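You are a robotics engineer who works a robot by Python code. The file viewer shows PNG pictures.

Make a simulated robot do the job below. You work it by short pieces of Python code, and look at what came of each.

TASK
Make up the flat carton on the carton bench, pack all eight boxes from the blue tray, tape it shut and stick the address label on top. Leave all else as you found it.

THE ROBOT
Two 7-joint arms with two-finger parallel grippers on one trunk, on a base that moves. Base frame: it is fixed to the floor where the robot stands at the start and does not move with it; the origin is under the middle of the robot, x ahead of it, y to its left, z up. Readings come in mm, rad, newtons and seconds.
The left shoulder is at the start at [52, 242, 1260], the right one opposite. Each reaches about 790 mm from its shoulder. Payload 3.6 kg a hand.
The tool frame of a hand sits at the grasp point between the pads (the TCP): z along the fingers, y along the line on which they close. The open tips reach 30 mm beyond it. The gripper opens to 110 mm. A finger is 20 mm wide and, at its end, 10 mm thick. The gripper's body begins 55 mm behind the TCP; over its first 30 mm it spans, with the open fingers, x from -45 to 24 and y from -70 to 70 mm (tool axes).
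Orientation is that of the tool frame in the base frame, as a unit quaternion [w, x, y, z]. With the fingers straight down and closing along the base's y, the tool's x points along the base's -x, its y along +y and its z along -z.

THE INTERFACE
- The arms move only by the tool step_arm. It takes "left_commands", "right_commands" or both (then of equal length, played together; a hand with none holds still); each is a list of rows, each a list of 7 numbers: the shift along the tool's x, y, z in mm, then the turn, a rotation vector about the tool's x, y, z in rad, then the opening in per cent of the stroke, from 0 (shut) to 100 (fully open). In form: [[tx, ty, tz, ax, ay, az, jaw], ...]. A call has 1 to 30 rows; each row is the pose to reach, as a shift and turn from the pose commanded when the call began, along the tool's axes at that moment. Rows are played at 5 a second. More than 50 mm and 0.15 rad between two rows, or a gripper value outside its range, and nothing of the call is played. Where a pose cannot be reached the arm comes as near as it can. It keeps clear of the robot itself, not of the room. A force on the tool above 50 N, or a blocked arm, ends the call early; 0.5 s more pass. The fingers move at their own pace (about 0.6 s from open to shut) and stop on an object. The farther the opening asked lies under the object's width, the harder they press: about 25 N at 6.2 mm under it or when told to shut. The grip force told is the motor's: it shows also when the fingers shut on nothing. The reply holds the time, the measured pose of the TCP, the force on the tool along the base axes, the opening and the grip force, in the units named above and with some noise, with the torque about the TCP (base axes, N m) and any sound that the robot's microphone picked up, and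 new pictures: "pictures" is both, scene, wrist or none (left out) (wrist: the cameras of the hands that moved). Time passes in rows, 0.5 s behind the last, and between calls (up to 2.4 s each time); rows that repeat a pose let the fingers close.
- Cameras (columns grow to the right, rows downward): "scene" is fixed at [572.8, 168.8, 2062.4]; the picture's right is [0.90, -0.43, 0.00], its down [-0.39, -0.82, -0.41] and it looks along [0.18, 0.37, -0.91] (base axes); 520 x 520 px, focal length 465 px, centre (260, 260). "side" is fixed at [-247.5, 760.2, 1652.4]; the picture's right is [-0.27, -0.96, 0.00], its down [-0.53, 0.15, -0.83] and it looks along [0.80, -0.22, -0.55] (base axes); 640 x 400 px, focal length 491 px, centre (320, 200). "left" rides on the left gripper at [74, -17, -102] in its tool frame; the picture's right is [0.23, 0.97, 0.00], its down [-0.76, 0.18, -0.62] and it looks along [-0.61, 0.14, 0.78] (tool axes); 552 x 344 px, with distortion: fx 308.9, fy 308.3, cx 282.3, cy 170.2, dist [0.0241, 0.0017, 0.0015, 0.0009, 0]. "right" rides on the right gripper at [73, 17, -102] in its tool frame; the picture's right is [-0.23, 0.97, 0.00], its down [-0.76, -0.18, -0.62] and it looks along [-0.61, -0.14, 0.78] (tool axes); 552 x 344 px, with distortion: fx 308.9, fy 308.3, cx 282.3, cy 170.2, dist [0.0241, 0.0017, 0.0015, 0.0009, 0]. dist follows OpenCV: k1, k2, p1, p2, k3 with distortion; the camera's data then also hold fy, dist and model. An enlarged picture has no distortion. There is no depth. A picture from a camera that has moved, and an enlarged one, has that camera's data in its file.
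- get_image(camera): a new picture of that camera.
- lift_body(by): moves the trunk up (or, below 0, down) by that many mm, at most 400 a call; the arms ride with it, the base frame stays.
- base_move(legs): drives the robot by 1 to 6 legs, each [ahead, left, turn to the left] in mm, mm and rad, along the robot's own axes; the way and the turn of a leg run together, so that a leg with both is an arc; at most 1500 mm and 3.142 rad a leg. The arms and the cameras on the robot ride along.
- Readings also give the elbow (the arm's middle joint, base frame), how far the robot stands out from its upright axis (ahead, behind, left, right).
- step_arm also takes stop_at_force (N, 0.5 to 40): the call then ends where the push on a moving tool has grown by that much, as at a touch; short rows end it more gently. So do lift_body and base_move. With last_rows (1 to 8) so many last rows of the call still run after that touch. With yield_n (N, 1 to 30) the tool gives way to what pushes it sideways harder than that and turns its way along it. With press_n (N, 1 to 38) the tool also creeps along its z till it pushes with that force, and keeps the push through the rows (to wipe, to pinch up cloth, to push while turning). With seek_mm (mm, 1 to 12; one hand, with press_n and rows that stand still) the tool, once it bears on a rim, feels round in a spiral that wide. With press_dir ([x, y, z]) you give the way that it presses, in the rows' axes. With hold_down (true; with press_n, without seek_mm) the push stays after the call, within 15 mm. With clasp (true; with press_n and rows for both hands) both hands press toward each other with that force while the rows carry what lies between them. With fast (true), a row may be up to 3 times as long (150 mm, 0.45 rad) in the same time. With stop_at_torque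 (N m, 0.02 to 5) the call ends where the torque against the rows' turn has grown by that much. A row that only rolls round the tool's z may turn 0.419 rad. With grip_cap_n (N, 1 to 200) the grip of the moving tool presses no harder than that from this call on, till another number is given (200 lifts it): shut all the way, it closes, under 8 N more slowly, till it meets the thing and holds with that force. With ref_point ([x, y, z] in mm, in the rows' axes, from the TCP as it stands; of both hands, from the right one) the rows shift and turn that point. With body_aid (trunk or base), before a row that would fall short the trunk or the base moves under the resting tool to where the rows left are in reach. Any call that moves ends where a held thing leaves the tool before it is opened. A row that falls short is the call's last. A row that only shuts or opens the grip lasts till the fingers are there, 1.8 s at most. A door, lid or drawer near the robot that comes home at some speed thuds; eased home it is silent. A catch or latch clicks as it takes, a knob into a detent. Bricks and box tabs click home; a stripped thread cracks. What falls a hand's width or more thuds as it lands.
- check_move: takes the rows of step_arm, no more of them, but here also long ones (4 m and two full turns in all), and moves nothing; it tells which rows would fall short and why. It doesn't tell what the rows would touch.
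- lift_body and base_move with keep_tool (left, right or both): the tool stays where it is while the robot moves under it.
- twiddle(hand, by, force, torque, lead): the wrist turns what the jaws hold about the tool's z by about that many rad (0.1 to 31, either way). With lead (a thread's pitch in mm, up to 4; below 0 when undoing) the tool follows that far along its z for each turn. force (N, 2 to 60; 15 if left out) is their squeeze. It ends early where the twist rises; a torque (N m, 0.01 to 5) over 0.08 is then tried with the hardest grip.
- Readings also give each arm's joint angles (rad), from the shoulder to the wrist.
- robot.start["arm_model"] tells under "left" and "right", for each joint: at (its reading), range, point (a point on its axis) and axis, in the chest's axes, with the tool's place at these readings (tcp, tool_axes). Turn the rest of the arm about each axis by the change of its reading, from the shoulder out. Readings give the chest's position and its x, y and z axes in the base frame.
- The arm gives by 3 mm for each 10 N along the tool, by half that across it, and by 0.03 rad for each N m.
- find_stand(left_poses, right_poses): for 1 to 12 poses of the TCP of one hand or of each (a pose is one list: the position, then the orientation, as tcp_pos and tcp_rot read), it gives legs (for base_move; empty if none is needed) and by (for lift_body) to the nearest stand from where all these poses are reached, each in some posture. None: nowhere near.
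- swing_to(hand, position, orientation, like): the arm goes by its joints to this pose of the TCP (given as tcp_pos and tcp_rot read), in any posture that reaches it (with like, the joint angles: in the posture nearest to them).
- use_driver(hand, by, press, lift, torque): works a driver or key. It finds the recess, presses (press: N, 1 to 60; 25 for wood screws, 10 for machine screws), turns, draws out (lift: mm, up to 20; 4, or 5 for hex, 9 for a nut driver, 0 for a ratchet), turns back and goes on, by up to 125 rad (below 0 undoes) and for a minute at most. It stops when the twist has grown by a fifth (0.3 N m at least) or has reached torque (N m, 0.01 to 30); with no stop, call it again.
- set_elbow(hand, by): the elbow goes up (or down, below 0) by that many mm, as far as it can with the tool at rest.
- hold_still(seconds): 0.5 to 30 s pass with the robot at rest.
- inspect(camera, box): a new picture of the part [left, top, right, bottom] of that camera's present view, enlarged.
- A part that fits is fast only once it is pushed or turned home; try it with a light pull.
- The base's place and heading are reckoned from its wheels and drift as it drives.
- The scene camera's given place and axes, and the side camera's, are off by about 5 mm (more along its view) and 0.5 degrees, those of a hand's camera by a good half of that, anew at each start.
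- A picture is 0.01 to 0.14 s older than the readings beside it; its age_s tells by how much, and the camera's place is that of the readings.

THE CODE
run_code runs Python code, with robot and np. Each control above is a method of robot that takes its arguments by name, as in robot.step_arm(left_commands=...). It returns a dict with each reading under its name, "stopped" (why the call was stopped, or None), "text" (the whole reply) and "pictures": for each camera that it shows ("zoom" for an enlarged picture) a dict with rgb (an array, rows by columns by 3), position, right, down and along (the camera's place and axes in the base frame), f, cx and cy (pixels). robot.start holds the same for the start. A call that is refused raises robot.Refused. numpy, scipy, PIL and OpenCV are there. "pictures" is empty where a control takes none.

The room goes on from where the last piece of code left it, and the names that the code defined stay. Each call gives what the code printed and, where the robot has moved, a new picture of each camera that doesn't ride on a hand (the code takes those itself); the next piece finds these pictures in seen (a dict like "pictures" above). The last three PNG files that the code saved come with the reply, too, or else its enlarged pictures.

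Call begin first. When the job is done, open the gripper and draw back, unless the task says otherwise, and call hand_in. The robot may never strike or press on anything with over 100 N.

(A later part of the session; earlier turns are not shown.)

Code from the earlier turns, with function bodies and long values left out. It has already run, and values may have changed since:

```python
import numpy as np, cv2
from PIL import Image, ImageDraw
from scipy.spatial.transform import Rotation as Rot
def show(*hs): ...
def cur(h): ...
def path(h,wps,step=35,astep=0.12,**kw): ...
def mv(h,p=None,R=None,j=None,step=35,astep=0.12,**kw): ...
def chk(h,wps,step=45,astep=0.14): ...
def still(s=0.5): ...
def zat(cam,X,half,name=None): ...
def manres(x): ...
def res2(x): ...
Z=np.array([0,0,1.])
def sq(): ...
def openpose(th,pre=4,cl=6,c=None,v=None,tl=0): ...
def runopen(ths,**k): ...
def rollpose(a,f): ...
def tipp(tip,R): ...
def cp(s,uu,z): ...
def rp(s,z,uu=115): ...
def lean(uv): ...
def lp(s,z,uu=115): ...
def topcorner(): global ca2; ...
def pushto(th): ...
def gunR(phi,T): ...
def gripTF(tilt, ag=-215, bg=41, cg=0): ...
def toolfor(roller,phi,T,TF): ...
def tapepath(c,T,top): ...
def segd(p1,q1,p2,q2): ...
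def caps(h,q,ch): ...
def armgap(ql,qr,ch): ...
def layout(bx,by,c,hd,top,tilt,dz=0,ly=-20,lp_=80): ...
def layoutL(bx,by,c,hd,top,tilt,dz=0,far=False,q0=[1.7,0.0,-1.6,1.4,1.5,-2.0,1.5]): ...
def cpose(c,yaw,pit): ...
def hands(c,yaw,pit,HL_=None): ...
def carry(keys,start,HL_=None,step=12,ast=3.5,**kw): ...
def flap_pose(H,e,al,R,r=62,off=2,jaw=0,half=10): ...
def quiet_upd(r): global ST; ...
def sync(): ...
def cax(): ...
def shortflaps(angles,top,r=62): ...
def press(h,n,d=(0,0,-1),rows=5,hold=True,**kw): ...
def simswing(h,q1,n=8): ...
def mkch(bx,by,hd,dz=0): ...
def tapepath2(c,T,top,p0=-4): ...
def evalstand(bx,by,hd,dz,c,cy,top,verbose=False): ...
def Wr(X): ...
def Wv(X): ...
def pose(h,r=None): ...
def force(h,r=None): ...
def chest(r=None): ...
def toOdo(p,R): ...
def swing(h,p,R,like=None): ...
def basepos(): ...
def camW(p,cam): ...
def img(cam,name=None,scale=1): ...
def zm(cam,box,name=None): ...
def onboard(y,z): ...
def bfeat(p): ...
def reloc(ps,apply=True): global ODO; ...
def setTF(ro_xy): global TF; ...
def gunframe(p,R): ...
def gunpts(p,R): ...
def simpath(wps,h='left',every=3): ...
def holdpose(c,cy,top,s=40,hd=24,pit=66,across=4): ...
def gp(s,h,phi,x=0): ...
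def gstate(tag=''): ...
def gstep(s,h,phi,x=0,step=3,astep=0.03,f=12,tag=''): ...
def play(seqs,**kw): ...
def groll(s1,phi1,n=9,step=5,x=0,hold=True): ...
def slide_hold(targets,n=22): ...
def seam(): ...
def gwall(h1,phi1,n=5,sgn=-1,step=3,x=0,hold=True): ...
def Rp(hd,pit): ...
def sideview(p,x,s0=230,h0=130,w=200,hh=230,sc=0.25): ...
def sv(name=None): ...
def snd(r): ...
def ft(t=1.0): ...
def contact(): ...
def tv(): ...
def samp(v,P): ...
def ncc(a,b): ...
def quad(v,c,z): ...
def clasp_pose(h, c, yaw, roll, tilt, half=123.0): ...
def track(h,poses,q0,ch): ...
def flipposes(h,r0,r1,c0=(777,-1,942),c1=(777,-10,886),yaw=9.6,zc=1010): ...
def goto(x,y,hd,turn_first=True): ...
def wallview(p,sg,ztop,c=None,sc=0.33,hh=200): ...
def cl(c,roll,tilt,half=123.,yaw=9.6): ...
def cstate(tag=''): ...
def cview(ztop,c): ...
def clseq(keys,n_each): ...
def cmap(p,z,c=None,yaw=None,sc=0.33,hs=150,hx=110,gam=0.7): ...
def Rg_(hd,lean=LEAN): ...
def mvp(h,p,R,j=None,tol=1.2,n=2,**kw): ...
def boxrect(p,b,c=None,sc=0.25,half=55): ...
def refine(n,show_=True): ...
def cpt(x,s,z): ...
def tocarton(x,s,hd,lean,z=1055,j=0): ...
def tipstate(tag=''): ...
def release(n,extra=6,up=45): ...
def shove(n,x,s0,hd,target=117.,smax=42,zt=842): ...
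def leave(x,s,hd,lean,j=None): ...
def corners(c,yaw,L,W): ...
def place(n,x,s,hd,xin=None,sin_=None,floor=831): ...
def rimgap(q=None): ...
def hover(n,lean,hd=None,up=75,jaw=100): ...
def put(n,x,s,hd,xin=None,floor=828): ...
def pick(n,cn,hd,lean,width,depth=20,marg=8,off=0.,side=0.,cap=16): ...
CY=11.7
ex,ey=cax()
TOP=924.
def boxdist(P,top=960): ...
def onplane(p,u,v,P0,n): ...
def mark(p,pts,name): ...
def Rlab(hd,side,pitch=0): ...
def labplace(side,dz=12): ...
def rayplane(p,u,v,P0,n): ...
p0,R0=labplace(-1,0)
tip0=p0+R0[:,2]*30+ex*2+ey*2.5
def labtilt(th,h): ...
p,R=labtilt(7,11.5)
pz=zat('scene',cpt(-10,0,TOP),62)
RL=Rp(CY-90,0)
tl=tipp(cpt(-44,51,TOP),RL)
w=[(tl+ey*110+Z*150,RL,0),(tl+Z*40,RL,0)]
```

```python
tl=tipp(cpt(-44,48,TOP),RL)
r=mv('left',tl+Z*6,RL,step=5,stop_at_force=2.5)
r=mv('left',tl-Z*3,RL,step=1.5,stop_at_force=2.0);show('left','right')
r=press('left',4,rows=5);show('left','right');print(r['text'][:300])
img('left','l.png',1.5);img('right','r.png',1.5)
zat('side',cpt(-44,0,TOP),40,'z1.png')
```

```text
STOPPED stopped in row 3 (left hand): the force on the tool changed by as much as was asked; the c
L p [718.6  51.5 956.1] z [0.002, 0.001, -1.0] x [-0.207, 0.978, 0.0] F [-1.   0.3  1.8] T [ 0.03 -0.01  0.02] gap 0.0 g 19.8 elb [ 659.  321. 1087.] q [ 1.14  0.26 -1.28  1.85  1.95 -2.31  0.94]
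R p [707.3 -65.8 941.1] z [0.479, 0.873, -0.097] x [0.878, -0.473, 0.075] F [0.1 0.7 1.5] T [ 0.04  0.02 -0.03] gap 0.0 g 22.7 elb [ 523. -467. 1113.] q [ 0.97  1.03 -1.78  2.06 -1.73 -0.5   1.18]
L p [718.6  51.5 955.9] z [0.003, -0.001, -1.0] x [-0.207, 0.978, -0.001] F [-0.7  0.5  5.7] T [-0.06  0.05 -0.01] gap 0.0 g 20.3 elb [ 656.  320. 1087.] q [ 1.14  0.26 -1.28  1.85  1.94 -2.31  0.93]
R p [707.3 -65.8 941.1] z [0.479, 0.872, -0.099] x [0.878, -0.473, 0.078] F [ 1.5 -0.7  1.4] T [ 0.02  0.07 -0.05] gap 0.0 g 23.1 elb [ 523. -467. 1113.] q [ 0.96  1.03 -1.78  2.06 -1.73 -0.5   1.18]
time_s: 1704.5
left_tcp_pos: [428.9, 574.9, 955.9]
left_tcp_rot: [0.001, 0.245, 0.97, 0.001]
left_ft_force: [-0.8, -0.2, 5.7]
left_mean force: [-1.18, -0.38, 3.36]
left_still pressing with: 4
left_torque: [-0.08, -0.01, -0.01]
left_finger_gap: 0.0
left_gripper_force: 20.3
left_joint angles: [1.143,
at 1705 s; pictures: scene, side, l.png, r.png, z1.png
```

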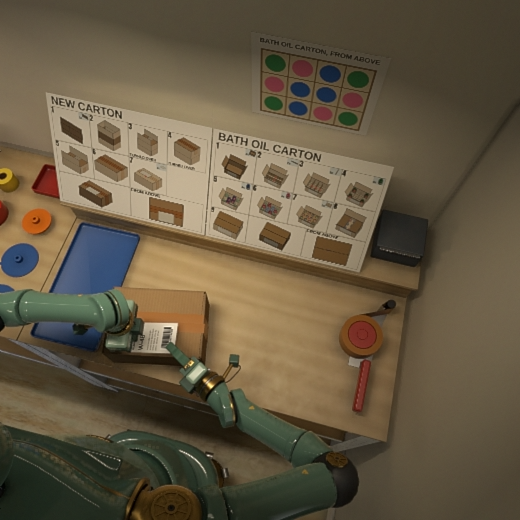

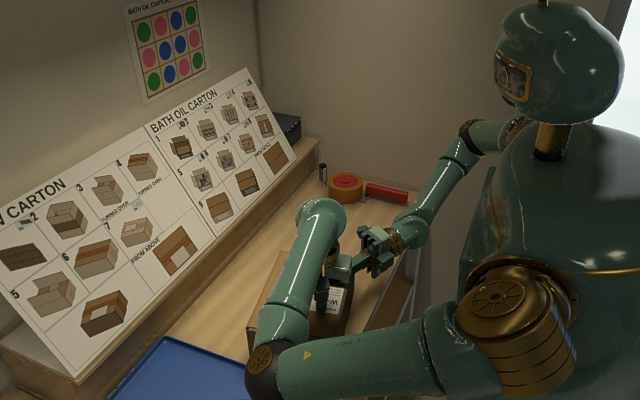

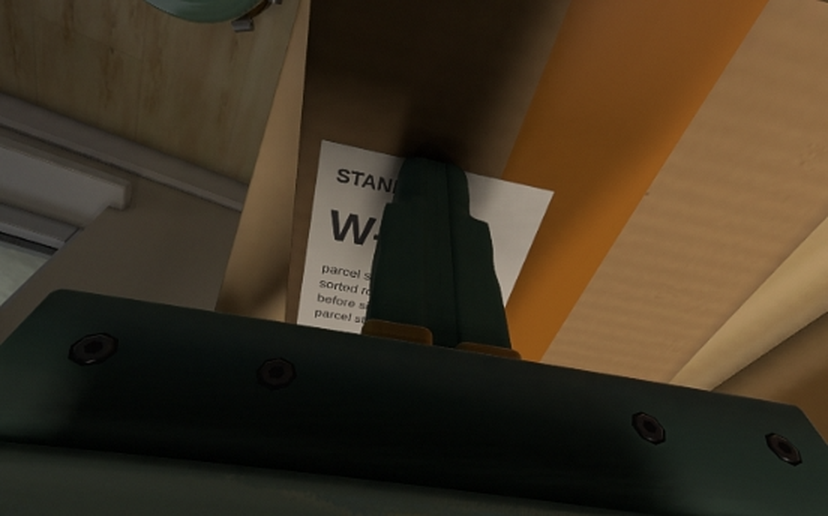

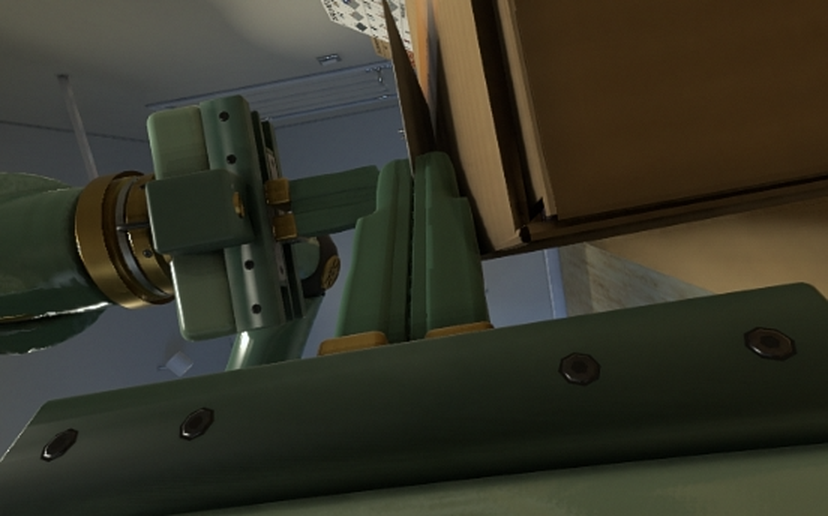

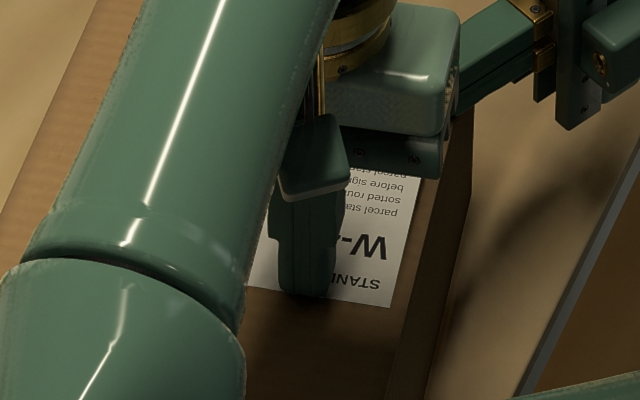

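```python
sync()
p,R=pose('right')
r=play({'right':[(p+Z*1.5,R,4.5)]*4});show('left','right')
img('right','r0.png',1.5)
d=-R[:,2].copy();d[2]=0;d/=np.linalg.norm(d)
r=mv('right',p+Z*1.5+d*45,R,4.5,step=4,stop_at_force=4);show('left','right')
img('right','r.png',1.5)
pz=zat('scene',cpt(-10,0,TOP),62);Image.fromarray(cmap(pz,TOP)).save('c1.png')
```

```text
L p [718.7  51.4 956. ] z [0.003, -0.001, -1.0] x [-0.207, 0.978, -0.001] F [0.3 1.7 4.5] T [0.   0.06 0.03] gap 0.0 g 18.8 elb [ 656.  320. 1087.] q [ 1.14  0.26 -1.28  1.85  1.94 -2.31  0.93]
R p [708.2 -66.3 941.9] z [0.48, 0.872, -0.099] x [0.877, -0.474, 0.076] F [-1.3  0.6  2.4] T [-0.02  0.01 -0.02] gap 3.6 g 0.1 elb [ 520. -469. 1113.] q [ 0.97  1.03 -1.78  2.06 -1.72 -0.49  1.17]
L p [719.3  51.8 954. ] z [0.0, 0.0, -1.0] x [-0.207, 0.978, 0.0] F [-1.6  1.8  3.9] T [ 0.03  0.01 -0.01] gap 0.0 g 19.3 elb [ 656.  320. 1089.] q [ 1.14  0.26 -1.28  1.85  1.94 -2.3   0.93]
R p [ 686.1 -105.2  940.8] z [0.48, 0.872, -0.099] x [0.877, -0.474, 0.076] F [-0.1 -0.7 -0.2] T [0.01 0.01 0.  ] gap 4.0 g 0.0 elb [ 496. -489. 1134.] q [ 0.99  1.16 -1.86  2.1  -1.88 -0.58  1.34]
at 1708 s; pictures: scene, side, r0.png, r.png, c1.png
```

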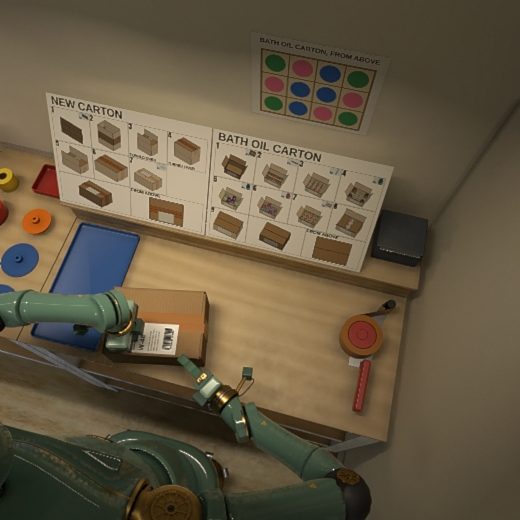

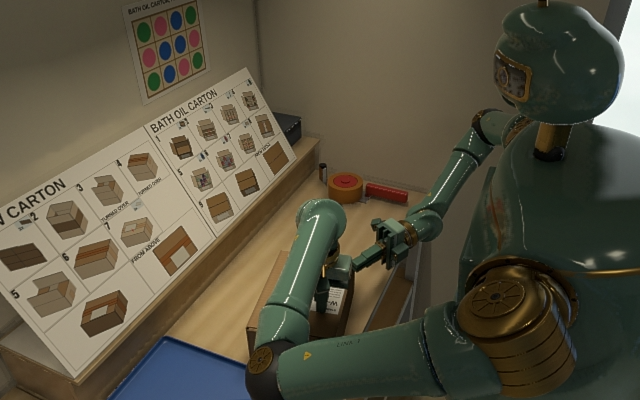

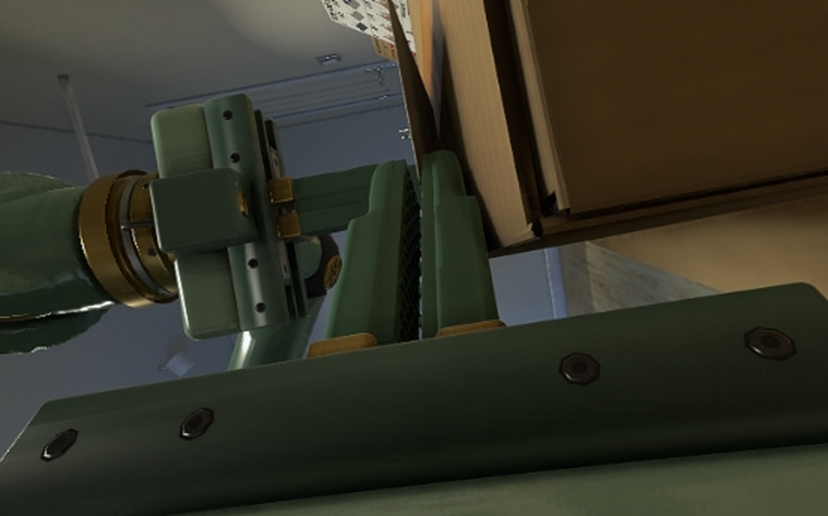

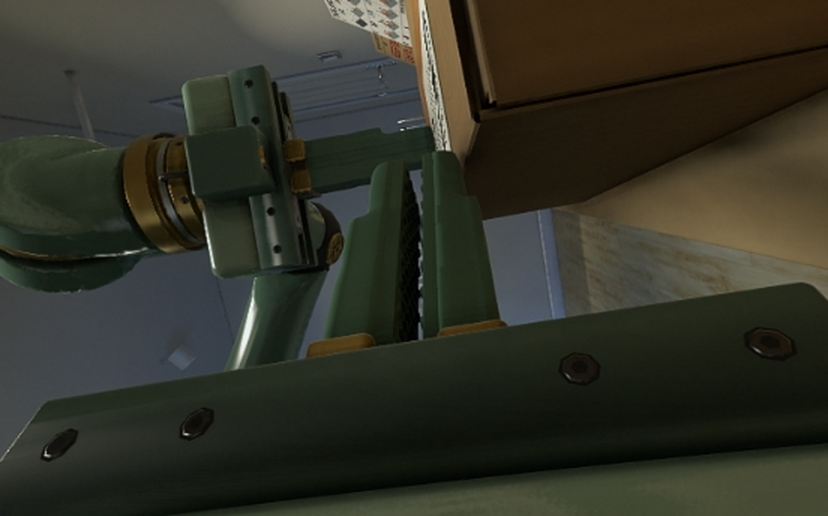

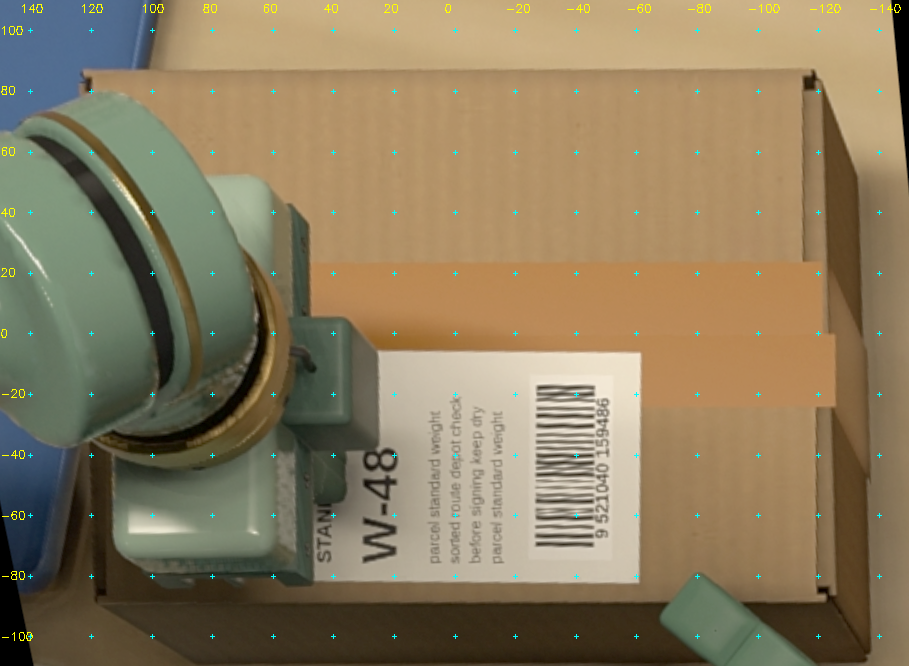

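```python
p,R=cur('right')
w=[(p+d*50,R,4.5),(p+d*70+Z*100,R,4.5),(np.array([720.,-280,1080]),Rlab(20,-1),4.5)]
print(chk('right',w))
r=path('right',w,step=25,astep=0.1);show('right')
r=press('left',10,rows=5,hold=False);show('left')
def dab(x,s,n=12):
    t=tipp(cpt(x,s,TOP),RL);p,R=cur('left')
    path('left',[(np.r_[p[:2],t[2]+7],RL,0),(t+Z*7,RL,0),(t+Z*2,RL,0)],step=20)
    r=press('left',n,rows=7,hold=False)
    pm,_=pose('left');print((x,s),'z tip %.1f'%(pm[2]-30),np.round(force('left'),1),r['stopped'],[l for l in r['text'].split('\n') if 'sound' in l or 'heard' in l])
dab(-44,-4)
p,R=cur('left');mv('left',p+Z*10,RL,0)
pz=zat('scene',cpt(-10,0,TOP),62);Image.fromarray(cmap(pz,TOP)).save('c1.png')
img('left','l.png',1.5)
```

```text
every row is in reach
R p [ 719.8 -282.2 1078.1] z [0.939, 0.344, -0.0] x [0.344, -0.939, -0.003] F [0.2 0.3 0.2] T [-0.03  0.03 -0.02] gap 4.0 g 0.0 elb [ 363. -528. 1234.] q [ 1.23  1.72 -1.88  2.46 -1.06 -0.83  1.04]
L p [719.4  51.7 953.7] z [0.004, 0.002, -1.0] x [-0.205, 0.979, 0.001] F [-1.3  2.7  9.2] T [ 0.01  0.03 -0.03] gap 0.0 g 20.1 elb [ 660.  321. 1081.] q [ 1.16  0.26 -1.28  1.85  1.96 -2.31  0.94]
(-44, -4) z tip 924.6 [-1.3  0.2  9.3] None []
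at 1716 s; pictures: scene, side, c1.png, l.png
```

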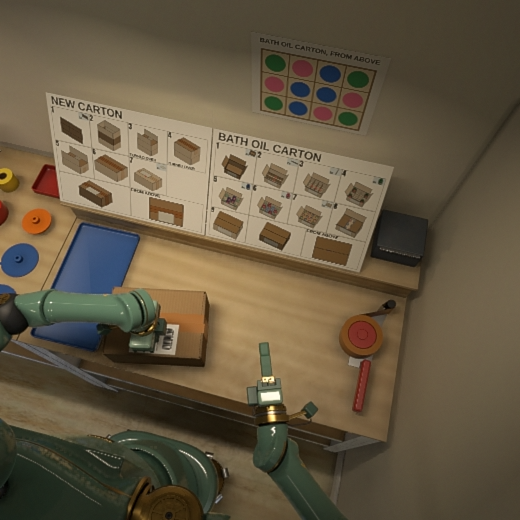

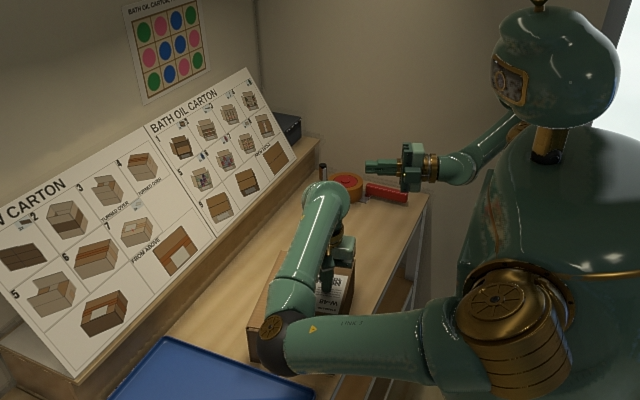

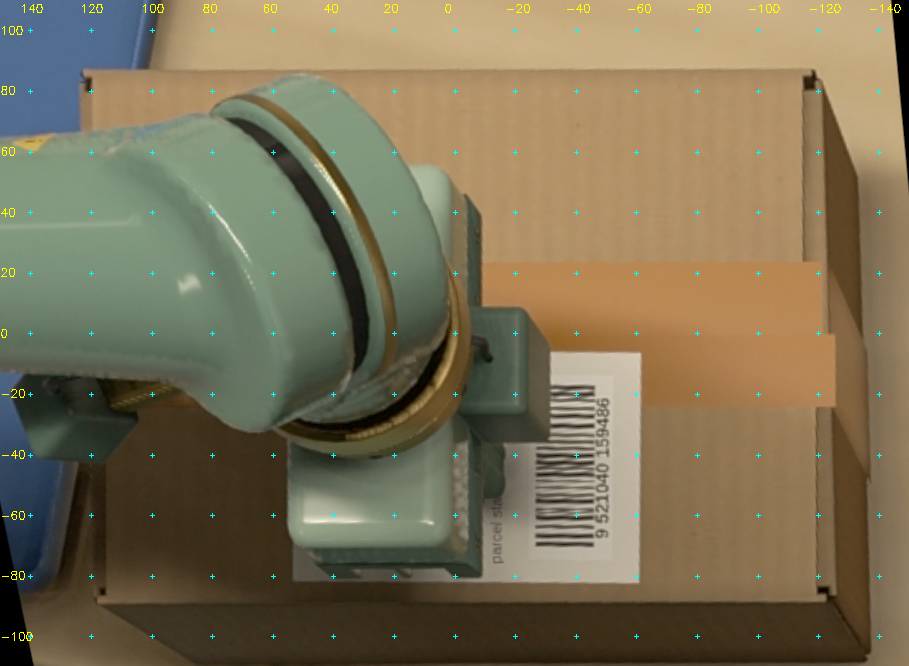

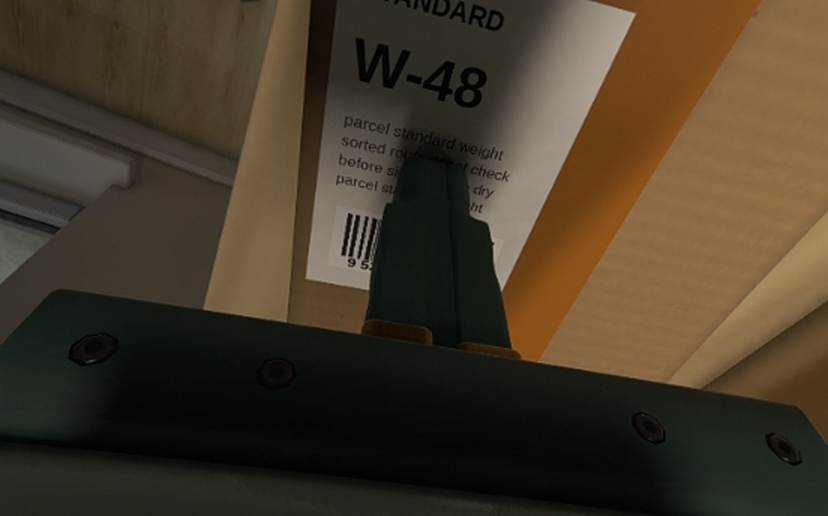

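```python
def dab(x,s,n=13):
    t=tipp(cpt(x,s,TOP),RL);p,R=cur('left')
    path('left',[(np.r_[p[:2],t[2]+7],RL,0),(t+Z*7,RL,0),(t+Z*1.0,RL,0)],step=20)
    r=press('left',n,rows=8,hold=False)
    pm,_=pose('left');print((x,s),'z tip %.1f'%(pm[2]-30),np.round(force('left'),1),r['stopped'],[l for l in r['text'].split('\n') if 'sound' in l or 'heard' in l])
for x,s in [(-44,-4),(-44,-27),(-44,-49),(-70,-49),(-70,-27),(-70,-4),(-70,19),(-70,41),(-44,19),(-44,41),(-19,41),(-19,19),(-19,-4),(-19,-27),(-19,-49)]:
    dab(x,s)
p,R=cur('left');mv('left',p+Z*15,RL,0)
img('left','l.png',1.5)
```

```text
(-44, -4) z tip 924.1 [ 2.3  0.  12.2] None []
(-44, -27) z tip 924.6 [-0.6  4.4 11.5] None []
(-44, -49) z tip 923.6 [-0.5  0.5 12.7] None []
(-70, -49) z tip 924.4 [ 0.5  2.3 12.3] None []
(-70, -27) z tip 925.0 [ 0.   1.1 13.1] None []
(-70, -4) z tip 925.8 [ 0.1 -1.6 12.5] None []
(-70, 19) z tip 925.5 [ 0.4 -3.4 13. ] None []
(-70, 41) z tip 925.3 [-0.  -4.6 13.1] None []
(-44, 19) z tip 924.4 [-3.8  3.3 13.5] None []
(-44, 41) z tip 925.1 [-1.5  1.3 12.4] None []
(-19, 41) z tip 923.2 [-0.7  0.7 12.7] None []
(-19, 19) z tip 924.7 [-0.4  3.5 12.6] None []
(-19, -4) z tip 924.3 [-0.5  0.9 11.9] None []
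(-19, -27) z tip 923.6 [-3.2  3.1 12.9] None []
(-19, -49) z tip 923.8 [-1.2  2.2 13. ] None []
at 1760 s; pictures: scene, side, l.png
```

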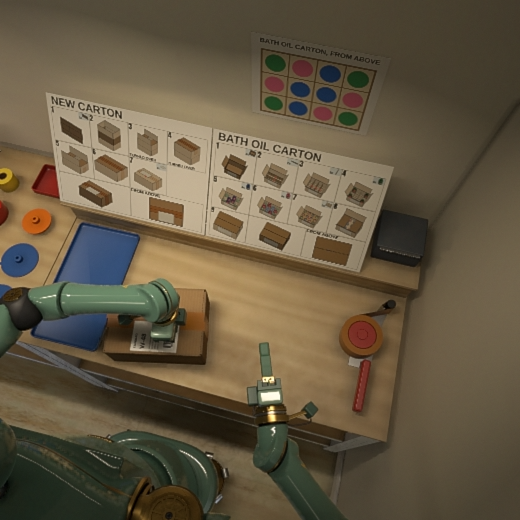

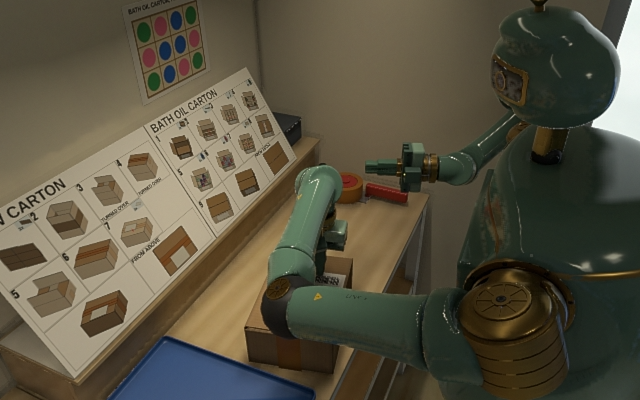

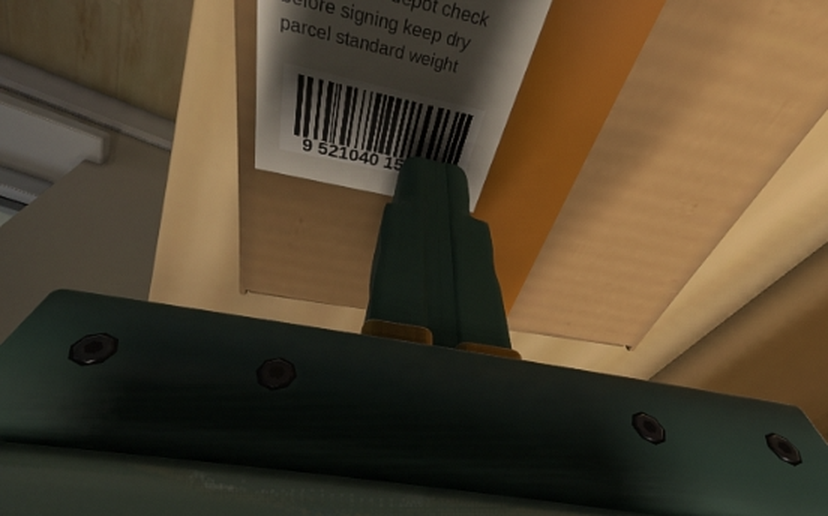

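```python
t=tipp(cpt(-44,-20,TOP),RL)
path('left',[(t+Z*8,RL,0),(t+Z*1.5,RL,0)],step=15)
press('left',4,rows=5,hold=False)
p,R=pose('left')
for k in range(2):
    p,R=pose('left')
    r=play({'left':[(p+ey*i*1.5,RL,0) for i in range(1,6)]},press_n=4);show('left')
p,R=pose('left')
r=path('left',[(p+Z*30,RL,0),(p+ey*170+Z*130,RL,0)],step=25);show('left')
pz=zat('scene',cpt(-10,0,TOP),62);Image.fromarray(cmap(pz,TOP)).save('c1.png')
img('left','l.png',1.5)
```

```text
L p [731.5 -10.  955.2] z [0.003, -0.005, -1.0] x [-0.199, 0.98, -0.006] F [ 1.4 -3.2  4.7] T [-0.04 -0.03  0.02] gap 0.0 g 19.8 elb [ 676.  264. 1116.] q [ 1.28  0.09 -1.41  1.64  1.91 -2.12  0.85]
L p [729.9  -3.7 954.6] z [-0.001, 0.002, -1.0] x [-0.209, 0.978, 0.002] F [ 0.5 -3.8  2.8] T [-0.09  0.    0.  ] gap 0.0 g 19.3 elb [ 681.  267. 1118.] q [ 1.29  0.11 -1.41  1.66  1.92 -2.12  0.86]
L p [ 698.6  165.2 1083.8] z [0.0, 0.0, -1.0] x [-0.197, 0.98, 0.0] F [0.6 0.7 0.4] T [ 0.04  0.02 -0.04] gap 0.0 g 19.5 elb [ 654.  439. 1220.] q [ 1.62  0.67 -1.34  2.18  2.41 -2.19  0.92]
at 1768 s; pictures: scene, side, c1.png, l.png
```

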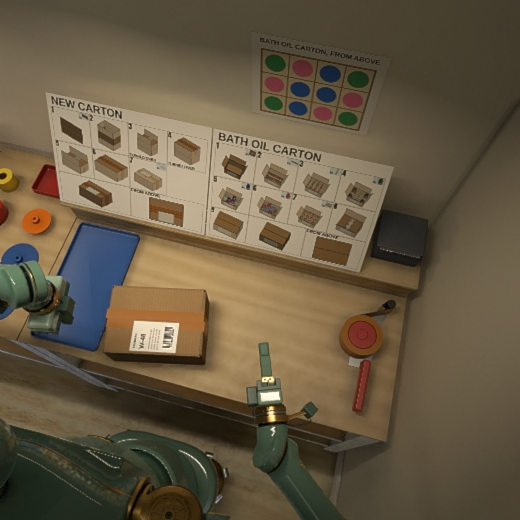

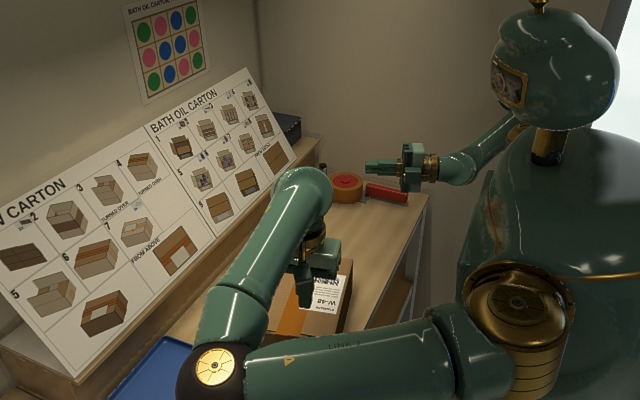

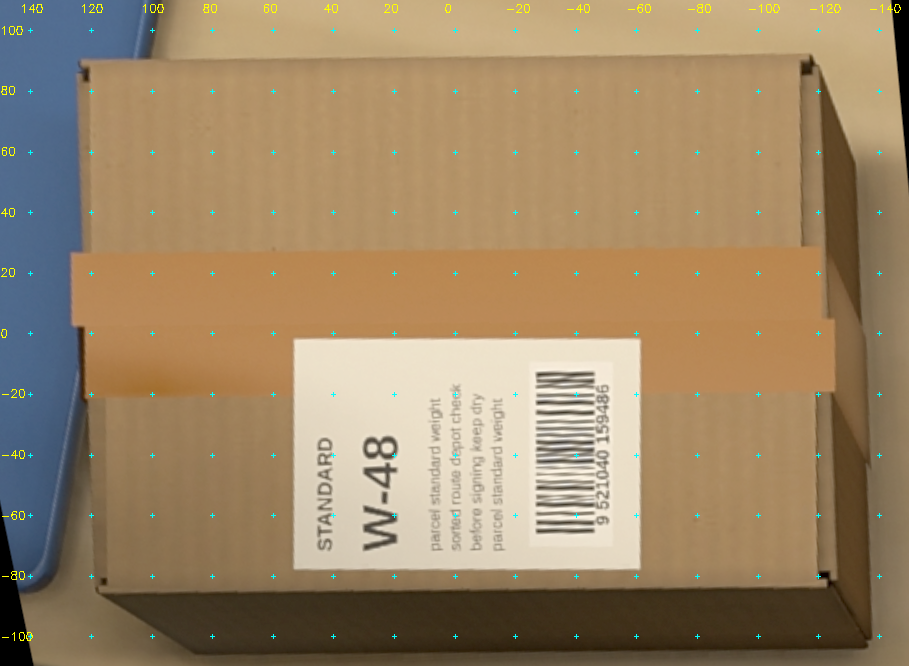

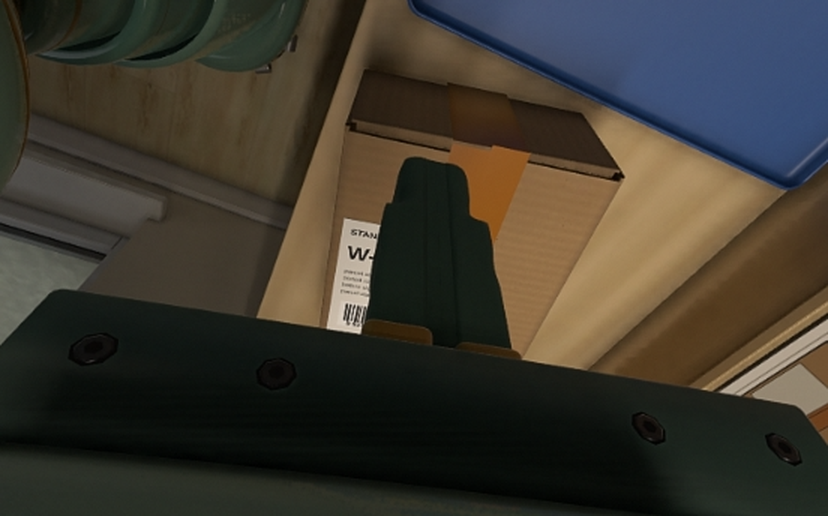

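```python
wl=[(np.array([660.,400,1130]),Rp(CY-45,15),100)]
wr=[(np.array([690.,-300,1110]),Rlab(20,-1),100)]
print(chk('left',wl));print(chk('right',wr))
r=path('left',wl,step=25,astep=0.1)
r=path('right',wr,step=15);r=still(1.0);show('left','right')
a=robot.start['pictures']['scene']['rgb'];b=img('scene')['rgb']
Image.fromarray(np.hstack([a,b])).resize((1664,832),Image.LANCZOS).save('cmp.png')
a=robot.start['pictures']['side']['rgb'];b=img('side')['rgb']
Image.fromarray(np.hstack([a,b])).save('cmp2.png')
zat('side',cpt(0,40,TOP-30),70,'z1.png')
```

```text
every row is in reach
right hand would fall short: row 2 (row 2: joint 4 at its end (1 is at the shoulder); short by 18.0 mm and 0.0 rad; the last pose is in reach with the trunk moved by 50.0 mm; with body_aid the robot looks for a place from which the rows are in reach)
  >> right hand out of reach, approached as far as the arm can: row 3 (row 3: joint 4 at its end (1 is at the shoulder); short by 5.0 mm and 0.0 rad)
  !! right off by 17.8 mm 0.003 rad
L p [ 663.3  401.7 1130.9] z [0.216, -0.14, -0.966] x [-0.802, 0.54, -0.257] F [0.1 0.1 0.4] T [0.04 0.   0.  ] gap 110.0 g 0.0 elb [ 390.  582. 1240.] q [ 1.52  1.66 -1.08  2.34  2.37 -1.86  0.71]
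R p [ 700.7 -295.2 1097. ] z [0.939, 0.344, -0.0] x [0.344, -0.939, -0.003] F [-0.   0.4 -0.7] T [ 0.01 -0.   -0.05] gap 109.3 g 0.1 elb [ 328. -522. 1249.] q [ 1.23  1.86 -1.85  2.51 -1.16 -0.76  1.12]
at 1772 s; pictures: scene, side, cmp.png, cmp2.png, z1.png
```

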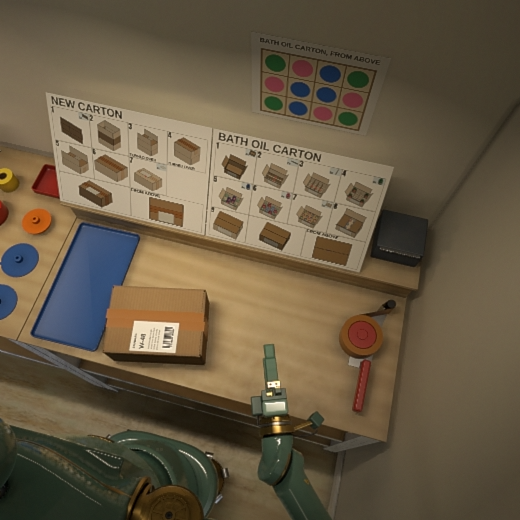

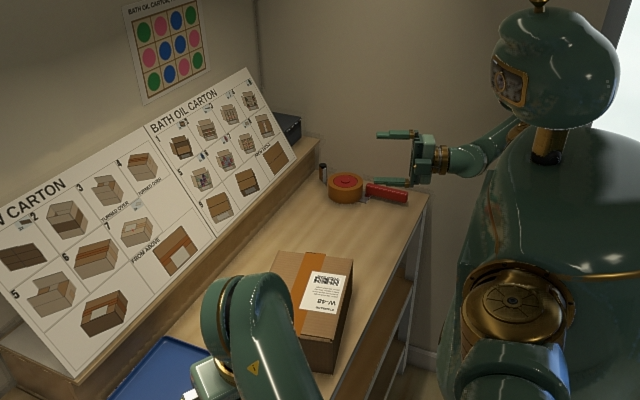

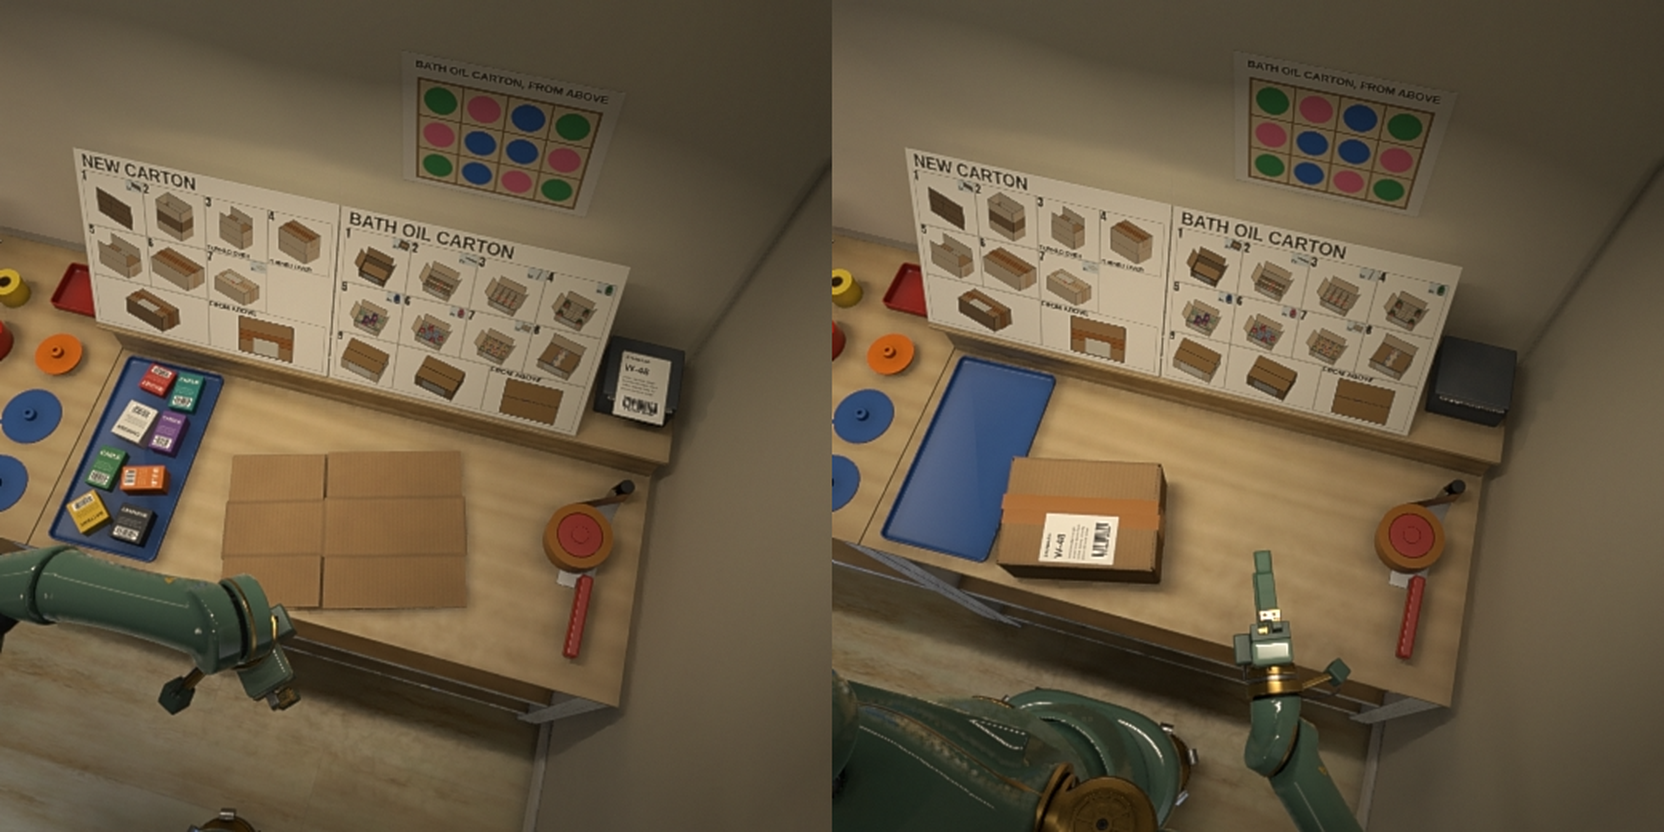

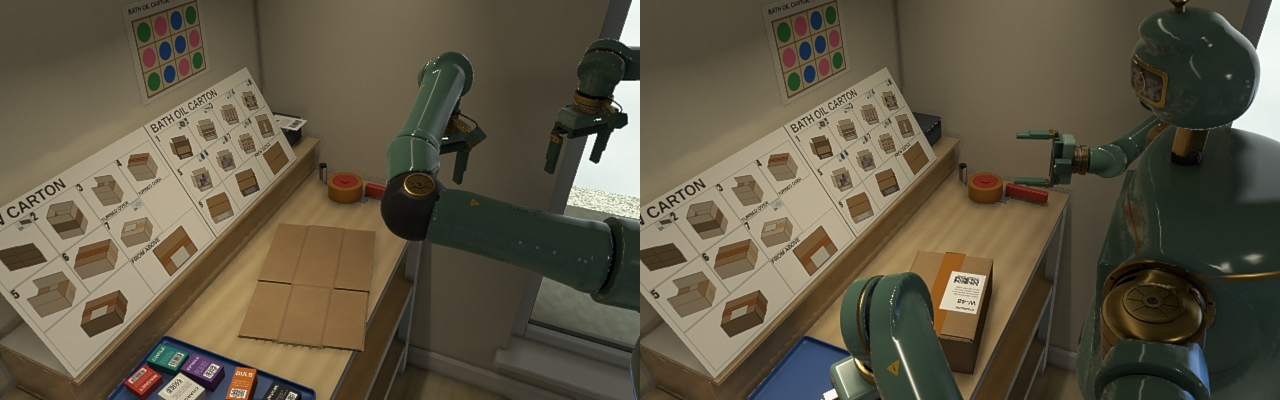

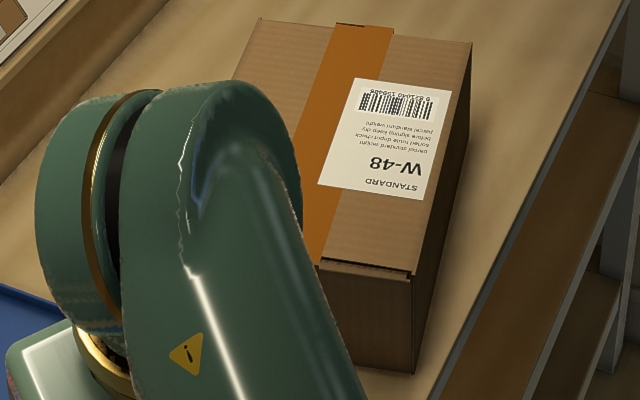

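Request:
hand_in()

```text
Handed in.
```

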